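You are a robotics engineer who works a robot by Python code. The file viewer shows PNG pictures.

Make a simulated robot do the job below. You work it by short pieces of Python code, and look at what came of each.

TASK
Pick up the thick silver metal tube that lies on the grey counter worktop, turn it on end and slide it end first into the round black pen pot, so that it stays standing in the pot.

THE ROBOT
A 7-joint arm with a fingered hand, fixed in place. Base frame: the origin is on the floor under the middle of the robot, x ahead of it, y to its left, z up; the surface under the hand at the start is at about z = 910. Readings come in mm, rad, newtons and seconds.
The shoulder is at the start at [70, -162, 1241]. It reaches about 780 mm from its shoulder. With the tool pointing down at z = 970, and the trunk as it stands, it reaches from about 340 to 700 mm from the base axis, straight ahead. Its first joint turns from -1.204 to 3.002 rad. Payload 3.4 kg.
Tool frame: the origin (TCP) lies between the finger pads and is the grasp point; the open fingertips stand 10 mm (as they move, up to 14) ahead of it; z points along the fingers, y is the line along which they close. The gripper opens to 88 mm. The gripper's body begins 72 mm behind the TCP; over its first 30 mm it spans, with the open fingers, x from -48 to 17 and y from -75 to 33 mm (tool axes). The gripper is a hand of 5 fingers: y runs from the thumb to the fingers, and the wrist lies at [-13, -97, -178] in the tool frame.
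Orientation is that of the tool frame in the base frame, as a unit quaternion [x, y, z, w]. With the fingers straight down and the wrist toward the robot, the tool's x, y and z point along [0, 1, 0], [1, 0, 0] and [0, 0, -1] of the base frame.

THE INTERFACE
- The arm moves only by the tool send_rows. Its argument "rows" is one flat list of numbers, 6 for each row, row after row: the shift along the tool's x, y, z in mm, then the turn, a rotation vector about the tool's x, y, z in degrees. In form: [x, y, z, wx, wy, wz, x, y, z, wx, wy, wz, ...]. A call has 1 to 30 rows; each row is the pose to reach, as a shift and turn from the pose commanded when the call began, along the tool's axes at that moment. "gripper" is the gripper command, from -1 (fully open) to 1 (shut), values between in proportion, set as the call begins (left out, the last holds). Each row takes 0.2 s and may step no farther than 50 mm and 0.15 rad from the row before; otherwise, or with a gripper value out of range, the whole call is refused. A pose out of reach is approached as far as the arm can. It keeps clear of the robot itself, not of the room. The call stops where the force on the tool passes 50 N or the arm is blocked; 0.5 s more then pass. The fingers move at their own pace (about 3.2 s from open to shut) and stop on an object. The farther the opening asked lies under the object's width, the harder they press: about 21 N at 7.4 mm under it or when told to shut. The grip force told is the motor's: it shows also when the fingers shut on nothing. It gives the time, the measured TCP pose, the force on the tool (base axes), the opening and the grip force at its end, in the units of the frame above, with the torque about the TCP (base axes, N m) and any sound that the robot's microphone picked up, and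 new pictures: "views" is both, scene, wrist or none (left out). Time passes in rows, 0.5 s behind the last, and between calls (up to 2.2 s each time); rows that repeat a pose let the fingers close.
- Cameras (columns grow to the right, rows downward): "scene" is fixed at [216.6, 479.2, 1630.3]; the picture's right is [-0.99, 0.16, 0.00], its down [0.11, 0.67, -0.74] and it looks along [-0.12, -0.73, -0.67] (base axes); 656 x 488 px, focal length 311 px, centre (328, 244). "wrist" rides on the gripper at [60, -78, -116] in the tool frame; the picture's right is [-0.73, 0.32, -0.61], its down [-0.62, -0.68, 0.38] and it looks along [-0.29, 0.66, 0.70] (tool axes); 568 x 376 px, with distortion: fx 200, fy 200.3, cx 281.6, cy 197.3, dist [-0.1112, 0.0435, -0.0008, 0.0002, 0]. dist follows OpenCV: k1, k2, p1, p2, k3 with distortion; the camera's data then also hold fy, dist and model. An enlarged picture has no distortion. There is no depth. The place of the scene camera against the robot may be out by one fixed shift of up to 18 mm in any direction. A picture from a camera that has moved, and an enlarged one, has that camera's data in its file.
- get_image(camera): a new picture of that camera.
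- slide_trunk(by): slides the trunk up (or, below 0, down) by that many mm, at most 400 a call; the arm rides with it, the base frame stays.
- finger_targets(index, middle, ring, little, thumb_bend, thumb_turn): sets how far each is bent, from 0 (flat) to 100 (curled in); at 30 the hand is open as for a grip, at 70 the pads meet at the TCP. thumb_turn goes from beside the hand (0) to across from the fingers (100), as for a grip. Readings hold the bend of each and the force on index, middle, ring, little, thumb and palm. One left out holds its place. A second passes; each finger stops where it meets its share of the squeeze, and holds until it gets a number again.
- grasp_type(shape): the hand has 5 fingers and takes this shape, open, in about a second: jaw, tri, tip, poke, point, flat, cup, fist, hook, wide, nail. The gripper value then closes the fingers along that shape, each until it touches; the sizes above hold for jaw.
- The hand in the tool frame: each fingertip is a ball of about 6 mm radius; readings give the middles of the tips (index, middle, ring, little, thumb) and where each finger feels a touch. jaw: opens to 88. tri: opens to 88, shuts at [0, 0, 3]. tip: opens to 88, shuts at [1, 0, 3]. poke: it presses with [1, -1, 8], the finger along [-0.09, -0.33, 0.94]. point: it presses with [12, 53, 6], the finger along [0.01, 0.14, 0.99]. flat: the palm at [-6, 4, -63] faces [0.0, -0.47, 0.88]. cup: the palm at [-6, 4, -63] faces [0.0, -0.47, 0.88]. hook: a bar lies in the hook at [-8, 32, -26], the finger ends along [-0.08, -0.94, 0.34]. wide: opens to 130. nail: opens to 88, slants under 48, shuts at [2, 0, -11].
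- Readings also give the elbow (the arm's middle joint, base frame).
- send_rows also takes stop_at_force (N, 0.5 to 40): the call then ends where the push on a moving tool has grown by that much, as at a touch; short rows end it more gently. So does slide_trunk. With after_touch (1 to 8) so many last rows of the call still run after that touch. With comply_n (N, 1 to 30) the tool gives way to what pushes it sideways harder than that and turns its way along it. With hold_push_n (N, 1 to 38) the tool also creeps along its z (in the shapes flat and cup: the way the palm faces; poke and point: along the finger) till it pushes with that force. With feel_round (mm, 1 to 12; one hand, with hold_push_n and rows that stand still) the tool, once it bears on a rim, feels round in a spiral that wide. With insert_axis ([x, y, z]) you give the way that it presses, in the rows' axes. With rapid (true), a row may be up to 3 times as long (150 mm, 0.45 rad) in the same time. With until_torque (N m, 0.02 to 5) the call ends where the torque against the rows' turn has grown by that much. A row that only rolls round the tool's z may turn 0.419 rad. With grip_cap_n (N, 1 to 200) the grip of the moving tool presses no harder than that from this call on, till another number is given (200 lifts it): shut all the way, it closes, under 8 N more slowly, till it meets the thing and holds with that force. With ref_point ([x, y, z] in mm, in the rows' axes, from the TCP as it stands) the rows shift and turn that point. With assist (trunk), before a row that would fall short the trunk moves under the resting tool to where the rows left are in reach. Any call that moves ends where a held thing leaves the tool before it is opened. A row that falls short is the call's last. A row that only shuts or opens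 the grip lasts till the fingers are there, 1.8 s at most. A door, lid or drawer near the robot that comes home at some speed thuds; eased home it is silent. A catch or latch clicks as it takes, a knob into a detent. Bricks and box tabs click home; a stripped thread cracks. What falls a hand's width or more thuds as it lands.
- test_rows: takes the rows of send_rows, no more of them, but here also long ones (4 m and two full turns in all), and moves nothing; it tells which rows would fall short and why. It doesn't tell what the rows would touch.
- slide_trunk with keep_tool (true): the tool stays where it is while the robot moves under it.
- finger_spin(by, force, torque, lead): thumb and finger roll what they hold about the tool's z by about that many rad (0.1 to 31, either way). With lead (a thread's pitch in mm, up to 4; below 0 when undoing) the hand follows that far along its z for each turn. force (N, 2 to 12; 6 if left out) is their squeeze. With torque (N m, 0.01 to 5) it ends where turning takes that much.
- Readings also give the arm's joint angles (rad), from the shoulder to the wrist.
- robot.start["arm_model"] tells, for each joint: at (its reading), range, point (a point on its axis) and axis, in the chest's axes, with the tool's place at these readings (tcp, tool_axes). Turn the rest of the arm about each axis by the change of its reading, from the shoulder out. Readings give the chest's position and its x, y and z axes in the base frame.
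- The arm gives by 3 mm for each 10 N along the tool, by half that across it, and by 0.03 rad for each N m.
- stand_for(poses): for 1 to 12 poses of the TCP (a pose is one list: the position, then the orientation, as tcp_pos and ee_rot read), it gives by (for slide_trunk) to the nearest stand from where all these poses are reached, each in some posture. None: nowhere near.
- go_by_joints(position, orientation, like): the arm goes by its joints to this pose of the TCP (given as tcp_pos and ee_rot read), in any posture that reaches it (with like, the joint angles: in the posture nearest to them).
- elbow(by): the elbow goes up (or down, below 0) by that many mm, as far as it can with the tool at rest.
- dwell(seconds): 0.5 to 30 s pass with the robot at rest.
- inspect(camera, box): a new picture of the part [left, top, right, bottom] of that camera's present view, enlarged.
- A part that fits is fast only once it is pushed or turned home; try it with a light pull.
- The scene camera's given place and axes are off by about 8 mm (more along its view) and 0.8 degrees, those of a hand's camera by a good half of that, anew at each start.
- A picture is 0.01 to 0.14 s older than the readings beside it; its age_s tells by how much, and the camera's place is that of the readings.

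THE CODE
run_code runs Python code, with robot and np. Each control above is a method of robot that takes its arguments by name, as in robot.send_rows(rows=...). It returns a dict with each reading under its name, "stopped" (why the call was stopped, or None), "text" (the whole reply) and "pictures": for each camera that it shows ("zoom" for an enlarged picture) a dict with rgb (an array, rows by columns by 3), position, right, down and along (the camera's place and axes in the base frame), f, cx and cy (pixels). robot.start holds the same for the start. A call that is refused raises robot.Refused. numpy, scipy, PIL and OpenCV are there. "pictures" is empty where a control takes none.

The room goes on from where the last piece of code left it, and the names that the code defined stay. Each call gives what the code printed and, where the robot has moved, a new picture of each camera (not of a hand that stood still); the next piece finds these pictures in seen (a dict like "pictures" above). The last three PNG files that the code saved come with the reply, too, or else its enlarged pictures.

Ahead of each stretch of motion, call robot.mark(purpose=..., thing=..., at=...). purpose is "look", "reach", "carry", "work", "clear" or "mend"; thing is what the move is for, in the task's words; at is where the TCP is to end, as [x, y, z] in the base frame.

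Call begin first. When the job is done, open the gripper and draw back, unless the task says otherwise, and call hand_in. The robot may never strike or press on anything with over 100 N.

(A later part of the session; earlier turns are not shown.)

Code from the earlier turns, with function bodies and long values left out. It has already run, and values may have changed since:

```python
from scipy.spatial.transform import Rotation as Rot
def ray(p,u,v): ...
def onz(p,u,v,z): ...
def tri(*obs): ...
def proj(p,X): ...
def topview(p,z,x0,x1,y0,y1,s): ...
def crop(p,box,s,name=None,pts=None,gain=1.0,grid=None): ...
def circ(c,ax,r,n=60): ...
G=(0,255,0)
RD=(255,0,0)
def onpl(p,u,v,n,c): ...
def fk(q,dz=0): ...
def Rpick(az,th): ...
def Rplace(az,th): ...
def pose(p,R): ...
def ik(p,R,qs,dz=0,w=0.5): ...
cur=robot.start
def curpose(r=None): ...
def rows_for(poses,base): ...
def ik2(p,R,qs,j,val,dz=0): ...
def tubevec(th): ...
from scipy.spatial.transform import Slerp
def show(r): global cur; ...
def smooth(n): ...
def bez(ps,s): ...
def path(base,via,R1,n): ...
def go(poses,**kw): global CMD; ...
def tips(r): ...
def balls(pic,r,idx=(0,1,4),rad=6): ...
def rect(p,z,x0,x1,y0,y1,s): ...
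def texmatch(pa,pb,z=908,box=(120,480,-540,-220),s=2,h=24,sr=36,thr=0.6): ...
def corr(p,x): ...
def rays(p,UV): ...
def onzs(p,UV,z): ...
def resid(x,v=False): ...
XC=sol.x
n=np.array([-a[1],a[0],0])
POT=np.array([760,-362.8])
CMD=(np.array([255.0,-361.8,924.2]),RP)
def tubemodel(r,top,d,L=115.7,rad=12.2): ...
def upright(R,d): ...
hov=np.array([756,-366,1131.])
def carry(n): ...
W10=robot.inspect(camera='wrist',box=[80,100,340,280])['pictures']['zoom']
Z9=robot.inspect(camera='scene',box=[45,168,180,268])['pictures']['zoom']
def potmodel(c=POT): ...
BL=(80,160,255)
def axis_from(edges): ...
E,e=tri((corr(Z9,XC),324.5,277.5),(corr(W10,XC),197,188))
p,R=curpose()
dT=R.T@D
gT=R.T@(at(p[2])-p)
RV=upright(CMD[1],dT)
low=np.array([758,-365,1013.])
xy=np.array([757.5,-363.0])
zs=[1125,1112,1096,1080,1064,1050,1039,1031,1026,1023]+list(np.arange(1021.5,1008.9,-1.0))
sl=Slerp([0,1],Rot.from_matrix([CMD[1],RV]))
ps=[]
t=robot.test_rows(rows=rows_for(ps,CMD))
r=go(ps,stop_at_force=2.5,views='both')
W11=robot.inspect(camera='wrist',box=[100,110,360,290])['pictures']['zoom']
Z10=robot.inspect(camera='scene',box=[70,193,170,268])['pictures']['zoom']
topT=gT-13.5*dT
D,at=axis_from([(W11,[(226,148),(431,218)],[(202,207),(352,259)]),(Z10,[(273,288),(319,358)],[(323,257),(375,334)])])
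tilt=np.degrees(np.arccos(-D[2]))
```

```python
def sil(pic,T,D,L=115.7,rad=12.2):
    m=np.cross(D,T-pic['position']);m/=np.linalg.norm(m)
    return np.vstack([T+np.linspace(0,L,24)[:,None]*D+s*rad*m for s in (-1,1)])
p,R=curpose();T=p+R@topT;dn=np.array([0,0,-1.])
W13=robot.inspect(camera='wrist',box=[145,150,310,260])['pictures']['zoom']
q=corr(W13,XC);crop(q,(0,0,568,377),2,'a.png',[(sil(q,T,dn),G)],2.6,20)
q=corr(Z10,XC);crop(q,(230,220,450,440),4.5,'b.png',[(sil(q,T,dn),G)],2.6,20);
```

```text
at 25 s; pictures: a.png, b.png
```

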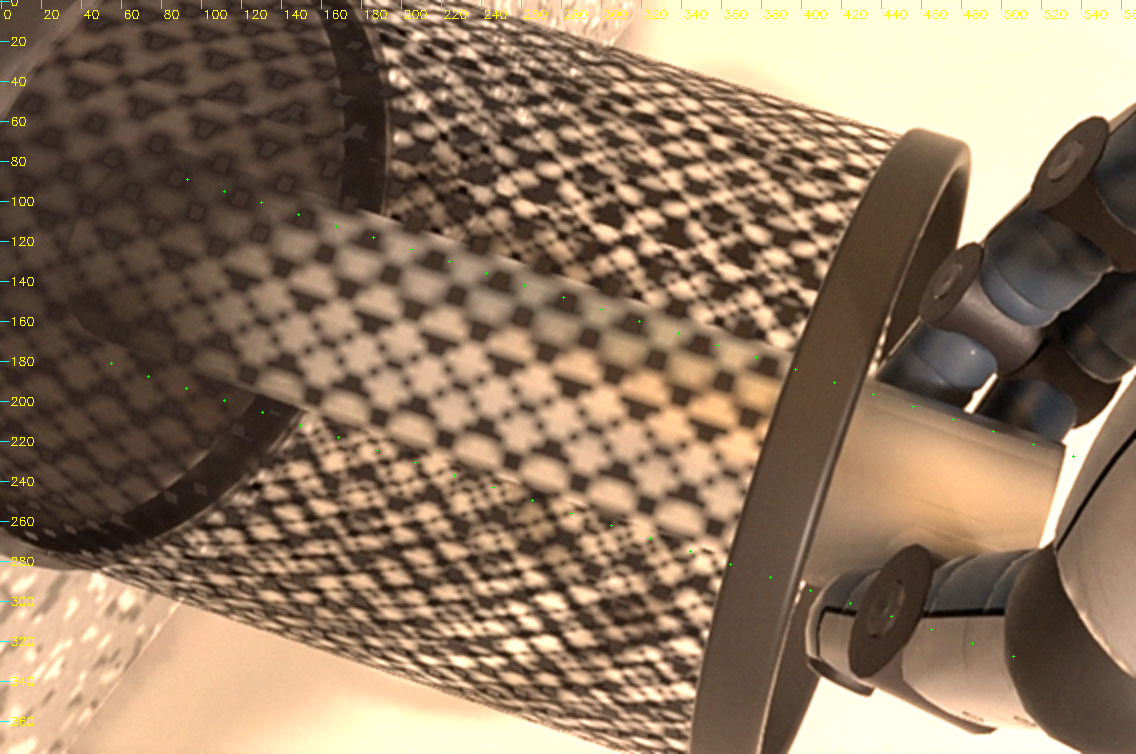

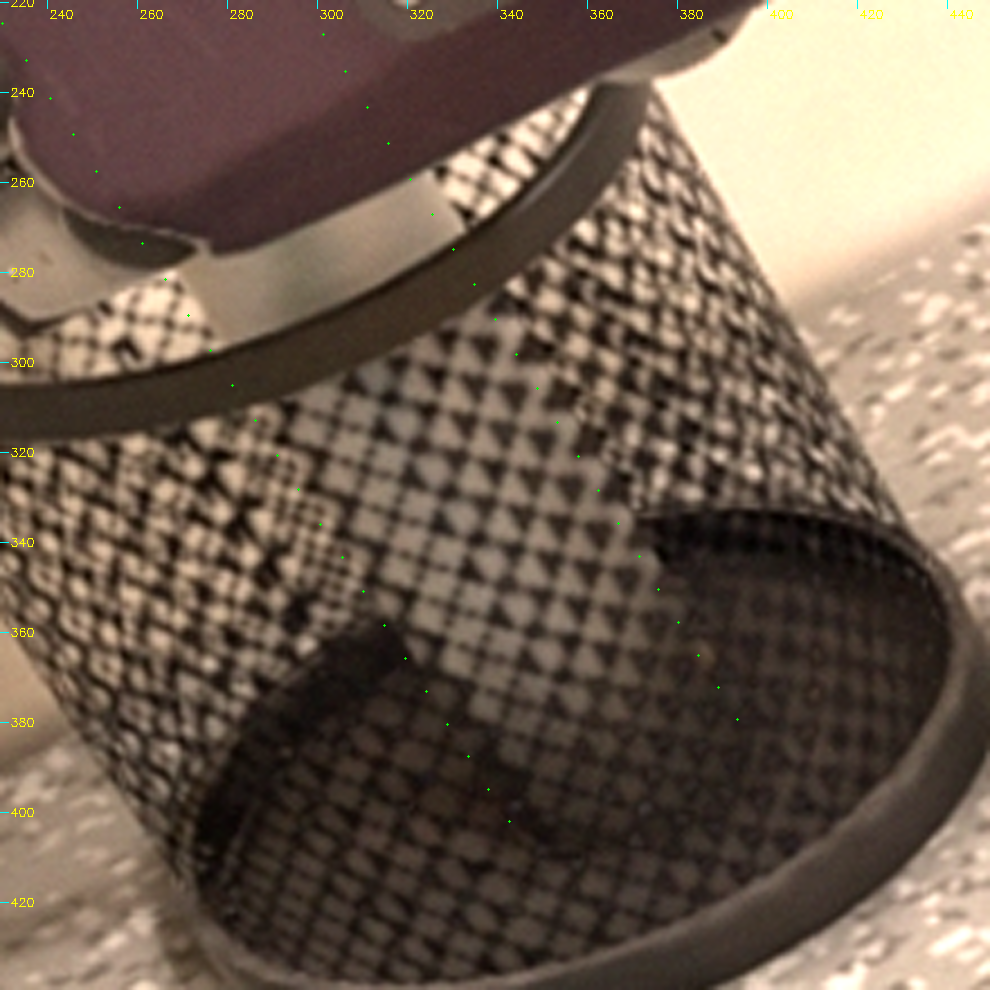

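```python
robot.mark(purpose='clear',thing='thick silver metal tube',at=[640,-370,1120])
r=go([CMD],gripper=0.18,views='wrist')
W12=robot.inspect(camera='wrist',box=[145,150,330,273])['pictures']['zoom']
q=corr(W12,XC);crop(q,(0,0,568,377),2,'a.png',[(balls(W12,r),RD),(sil(q,T,dn),G)],2.2,20);
```

```text
stopped None
t 26.2
tcp_pos [757.5, -361.9, 1016.4]
ee_rot [0.349, 0.794, -0.166, 0.469]
contact_force [0.0, -0.1, 0.9]
ft_torque [-0.01, 0.01, 0.01]
finger_gap 35.4
gripper_force 0.2
bend [53.0, 53.0, 96.0, 96.0, 54.0, 100.0]
finger forces [0.1, 0.0, 0.0, 0.0, 0.1, 0.1]
fingertips [[6.9, 23.6, 2.9], [-7.1, 24.0, 3.9], [-20.9, -5.4, -46.9], [-30.6, -7.3, -52.2], [-0.1, -25.3, 2.4]]
joint angles [1.033, 0.532, -0.648, 0.756, -2.428, 0.417, 2.066]
elbow [318.3, -303.7, 1120.3]
chest position [0.6, -2.4, 1241.4]
{'mean force': [-0.14, -0.06, 0.73], "joints allow a turn about the tool's z of": [0.349, -0.524]}
at 26 s; pictures: scene, wrist, a.png
```

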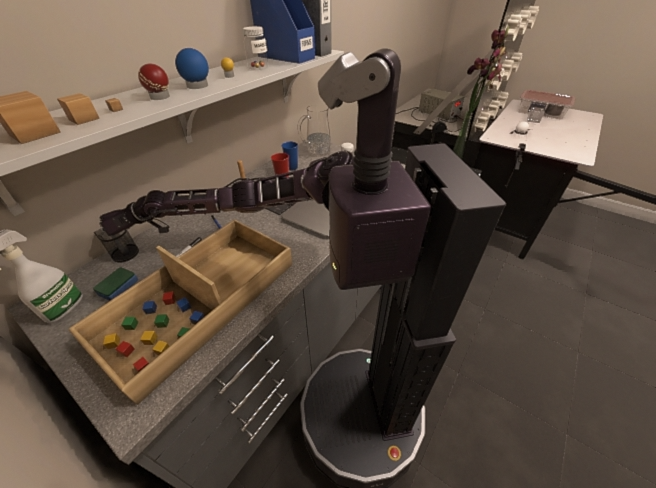

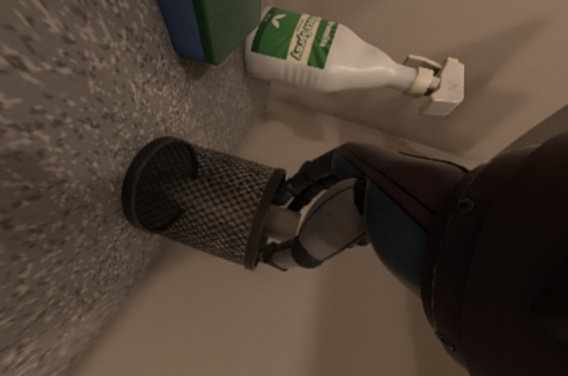

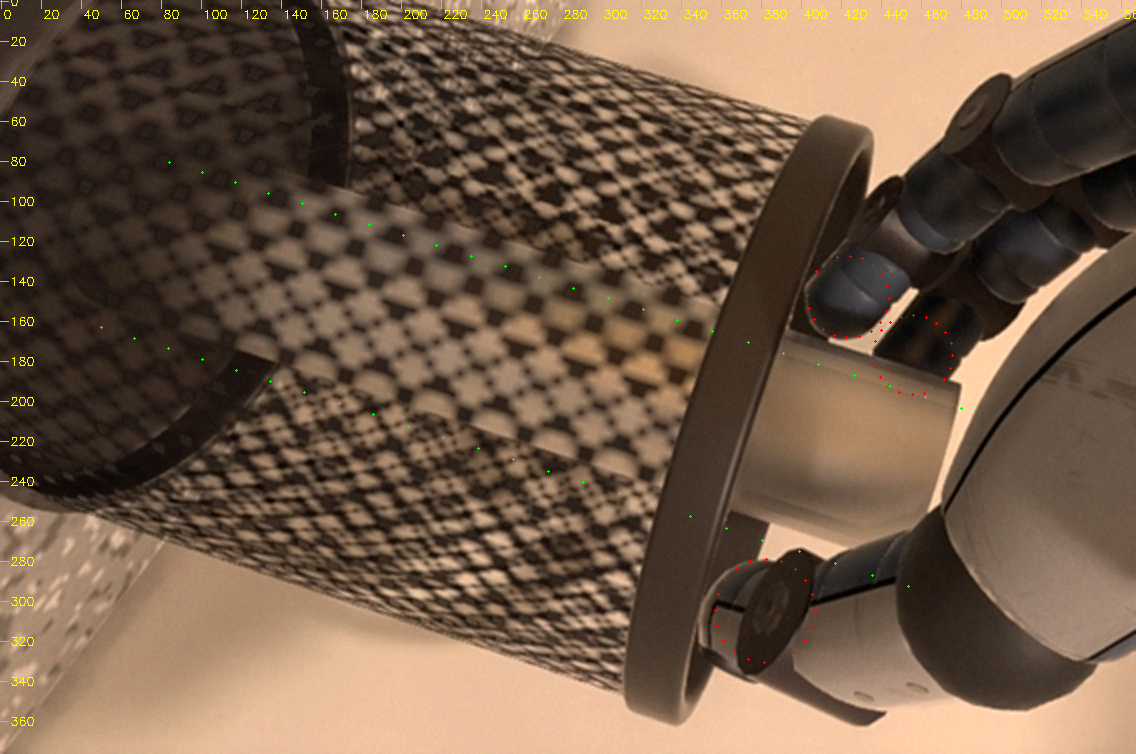

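```python
b=CMD[0].copy();Rr=CMD[1]
up=[(b+1.5*n+[0,0,z],Rr) for z in (4,12,24,36)]
end=np.array([640,-385,1130.])
back=path(up[-1],[b+[-5,0,100],end],Rr,10)
t=robot.test_rows(rows=rows_for(up+back,CMD));print(t['text']);assert 'every row' in t['text']
q=np.array(cur['joint angles'])
for P,R in up+back: q,e=ik(P,R,q)
print(fk(q)[2][[3,5]].round())
robot.mark(purpose='clear',thing='thick silver metal tube',at=[float(x) for x in end])
r=go(up)
assert not r['stopped']
r=go(back,gripper=-1,views='both')
Z11=robot.inspect(camera='scene',box=[75,200,175,275])['pictures']['zoom']
Z12=robot.inspect(camera='scene',box=[60,110,360,335])['pictures']['zoom']
u,v=proj(r['pictures']['wrist'],[*POT,975])[0];print(u,v)
W14=robot.inspect(camera='wrist',box=[int(u-90),int(v-60),int(u+90),int(v+60)])['pictures']['zoom']
```

```text
every row is in reach
fingertips at the last pose, as now bent (base frame): [[656.0, -366.0, 1123.0], [661.0, -372.0, 1134.0], [612.0, -368.0, 1170.0], [612.0, -370.0, 1181.0], [624.0, -403.0, 1125.0]]
[[ 224. -408. 1132.]
 [ 464. -352. 1225.]]
stopped None
t 27.5
tcp_pos [758.6, -362.5, 1053.4]
ee_rot [0.349, 0.794, -0.166, 0.469]
contact_force [-0.1, 0.6, -0.1]
ft_torque [0.0, -0.02, 0.0]
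finger_gap 35.4
gripper_force 0.0
bend [53.0, 53.0, 95.0, 96.0, 54.0, 100.0]
finger forces [0.0, 0.0, 0.0, 0.1, 0.0, 0.0]
fingertips [[6.9, 23.6, 2.9], [-7.1, 24.0, 3.9], [-20.9, -5.4, -46.9], [-30.6, -7.3, -52.2], [-0.1, -25.3, 2.4]]
joint angles [1.068, 0.557, -0.627, 0.836, -2.461, 0.52, 2.101]
elbow [319.4, -308.5, 1131.3]
chest position [0.6, -2.5, 1241.4]
{"joints allow a turn about the tool's z of": [0.175, -0.524]}
stopped None
t 30.6
tcp_pos [639.5, -384.8, 1128.6]
ee_rot [0.349, 0.794, -0.166, 0.469]
contact_force [-1.2, 0.3, 0.2]
ft_torque [0.01, -0.02, 0.02]
finger_gap 81.7
gripper_force 0.1
bend [33.0, 30.0, 95.0, 96.0, 34.0, 97.0]
finger forces [0.0, 0.0, 0.1, 0.1, 0.0, 0.0]
fingertips [[7.5, 46.0, 3.7], [-7.1, 49.0, 4.6], [-20.9, -5.4, -46.9], [-30.6, -7.3, -52.2], [-0.2, -50.7, 1.0]]
joint angles [0.805, 0.949, -0.464, 1.621, -2.484, 0.883, 2.426]
elbow [225.6, -404.8, 1129.2]
chest position [-0.0, -2.8, 1241.5]
{"joints allow a turn about the tool's z of": [0.349, -2.443]}
188.31736232920406 165.00913752733175
at 31 s; pictures: scene, wrist, 118_zoom.png, 119_zoom.png, 120_zoom.png
```

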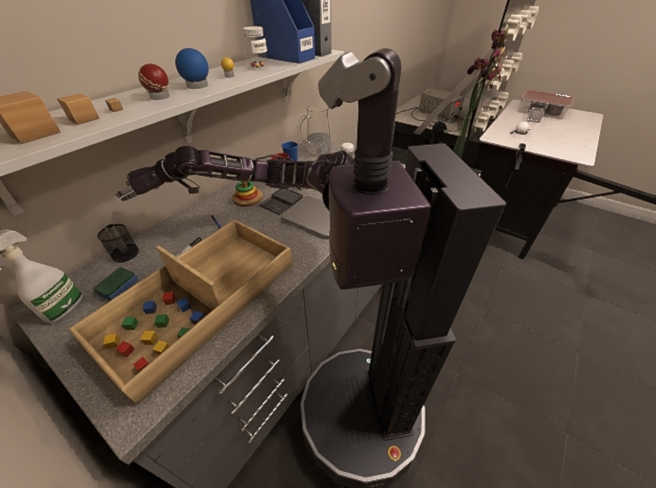

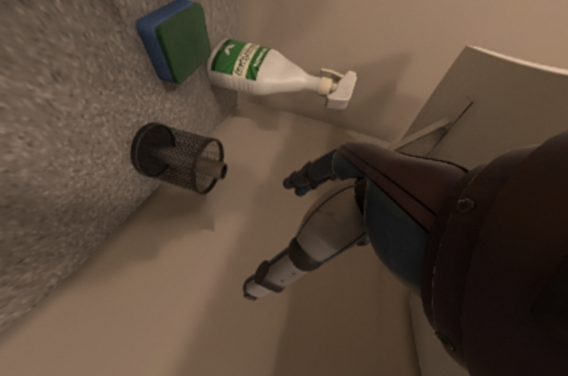

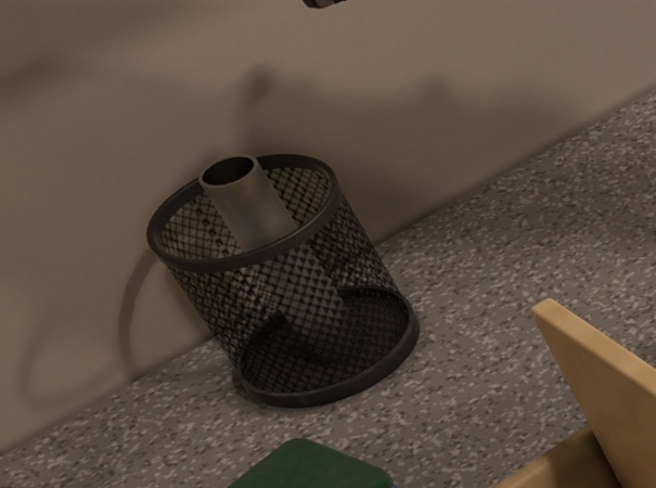

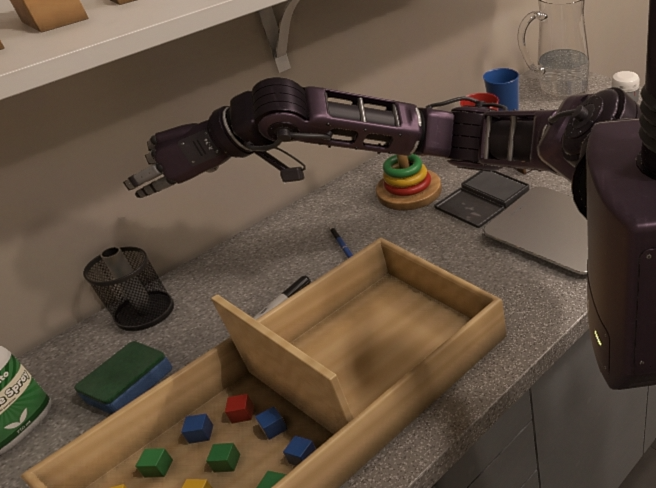

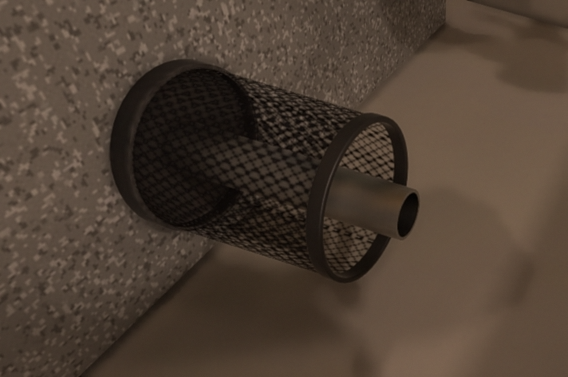

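Request:
hand_in()

```text
Handed in.
```

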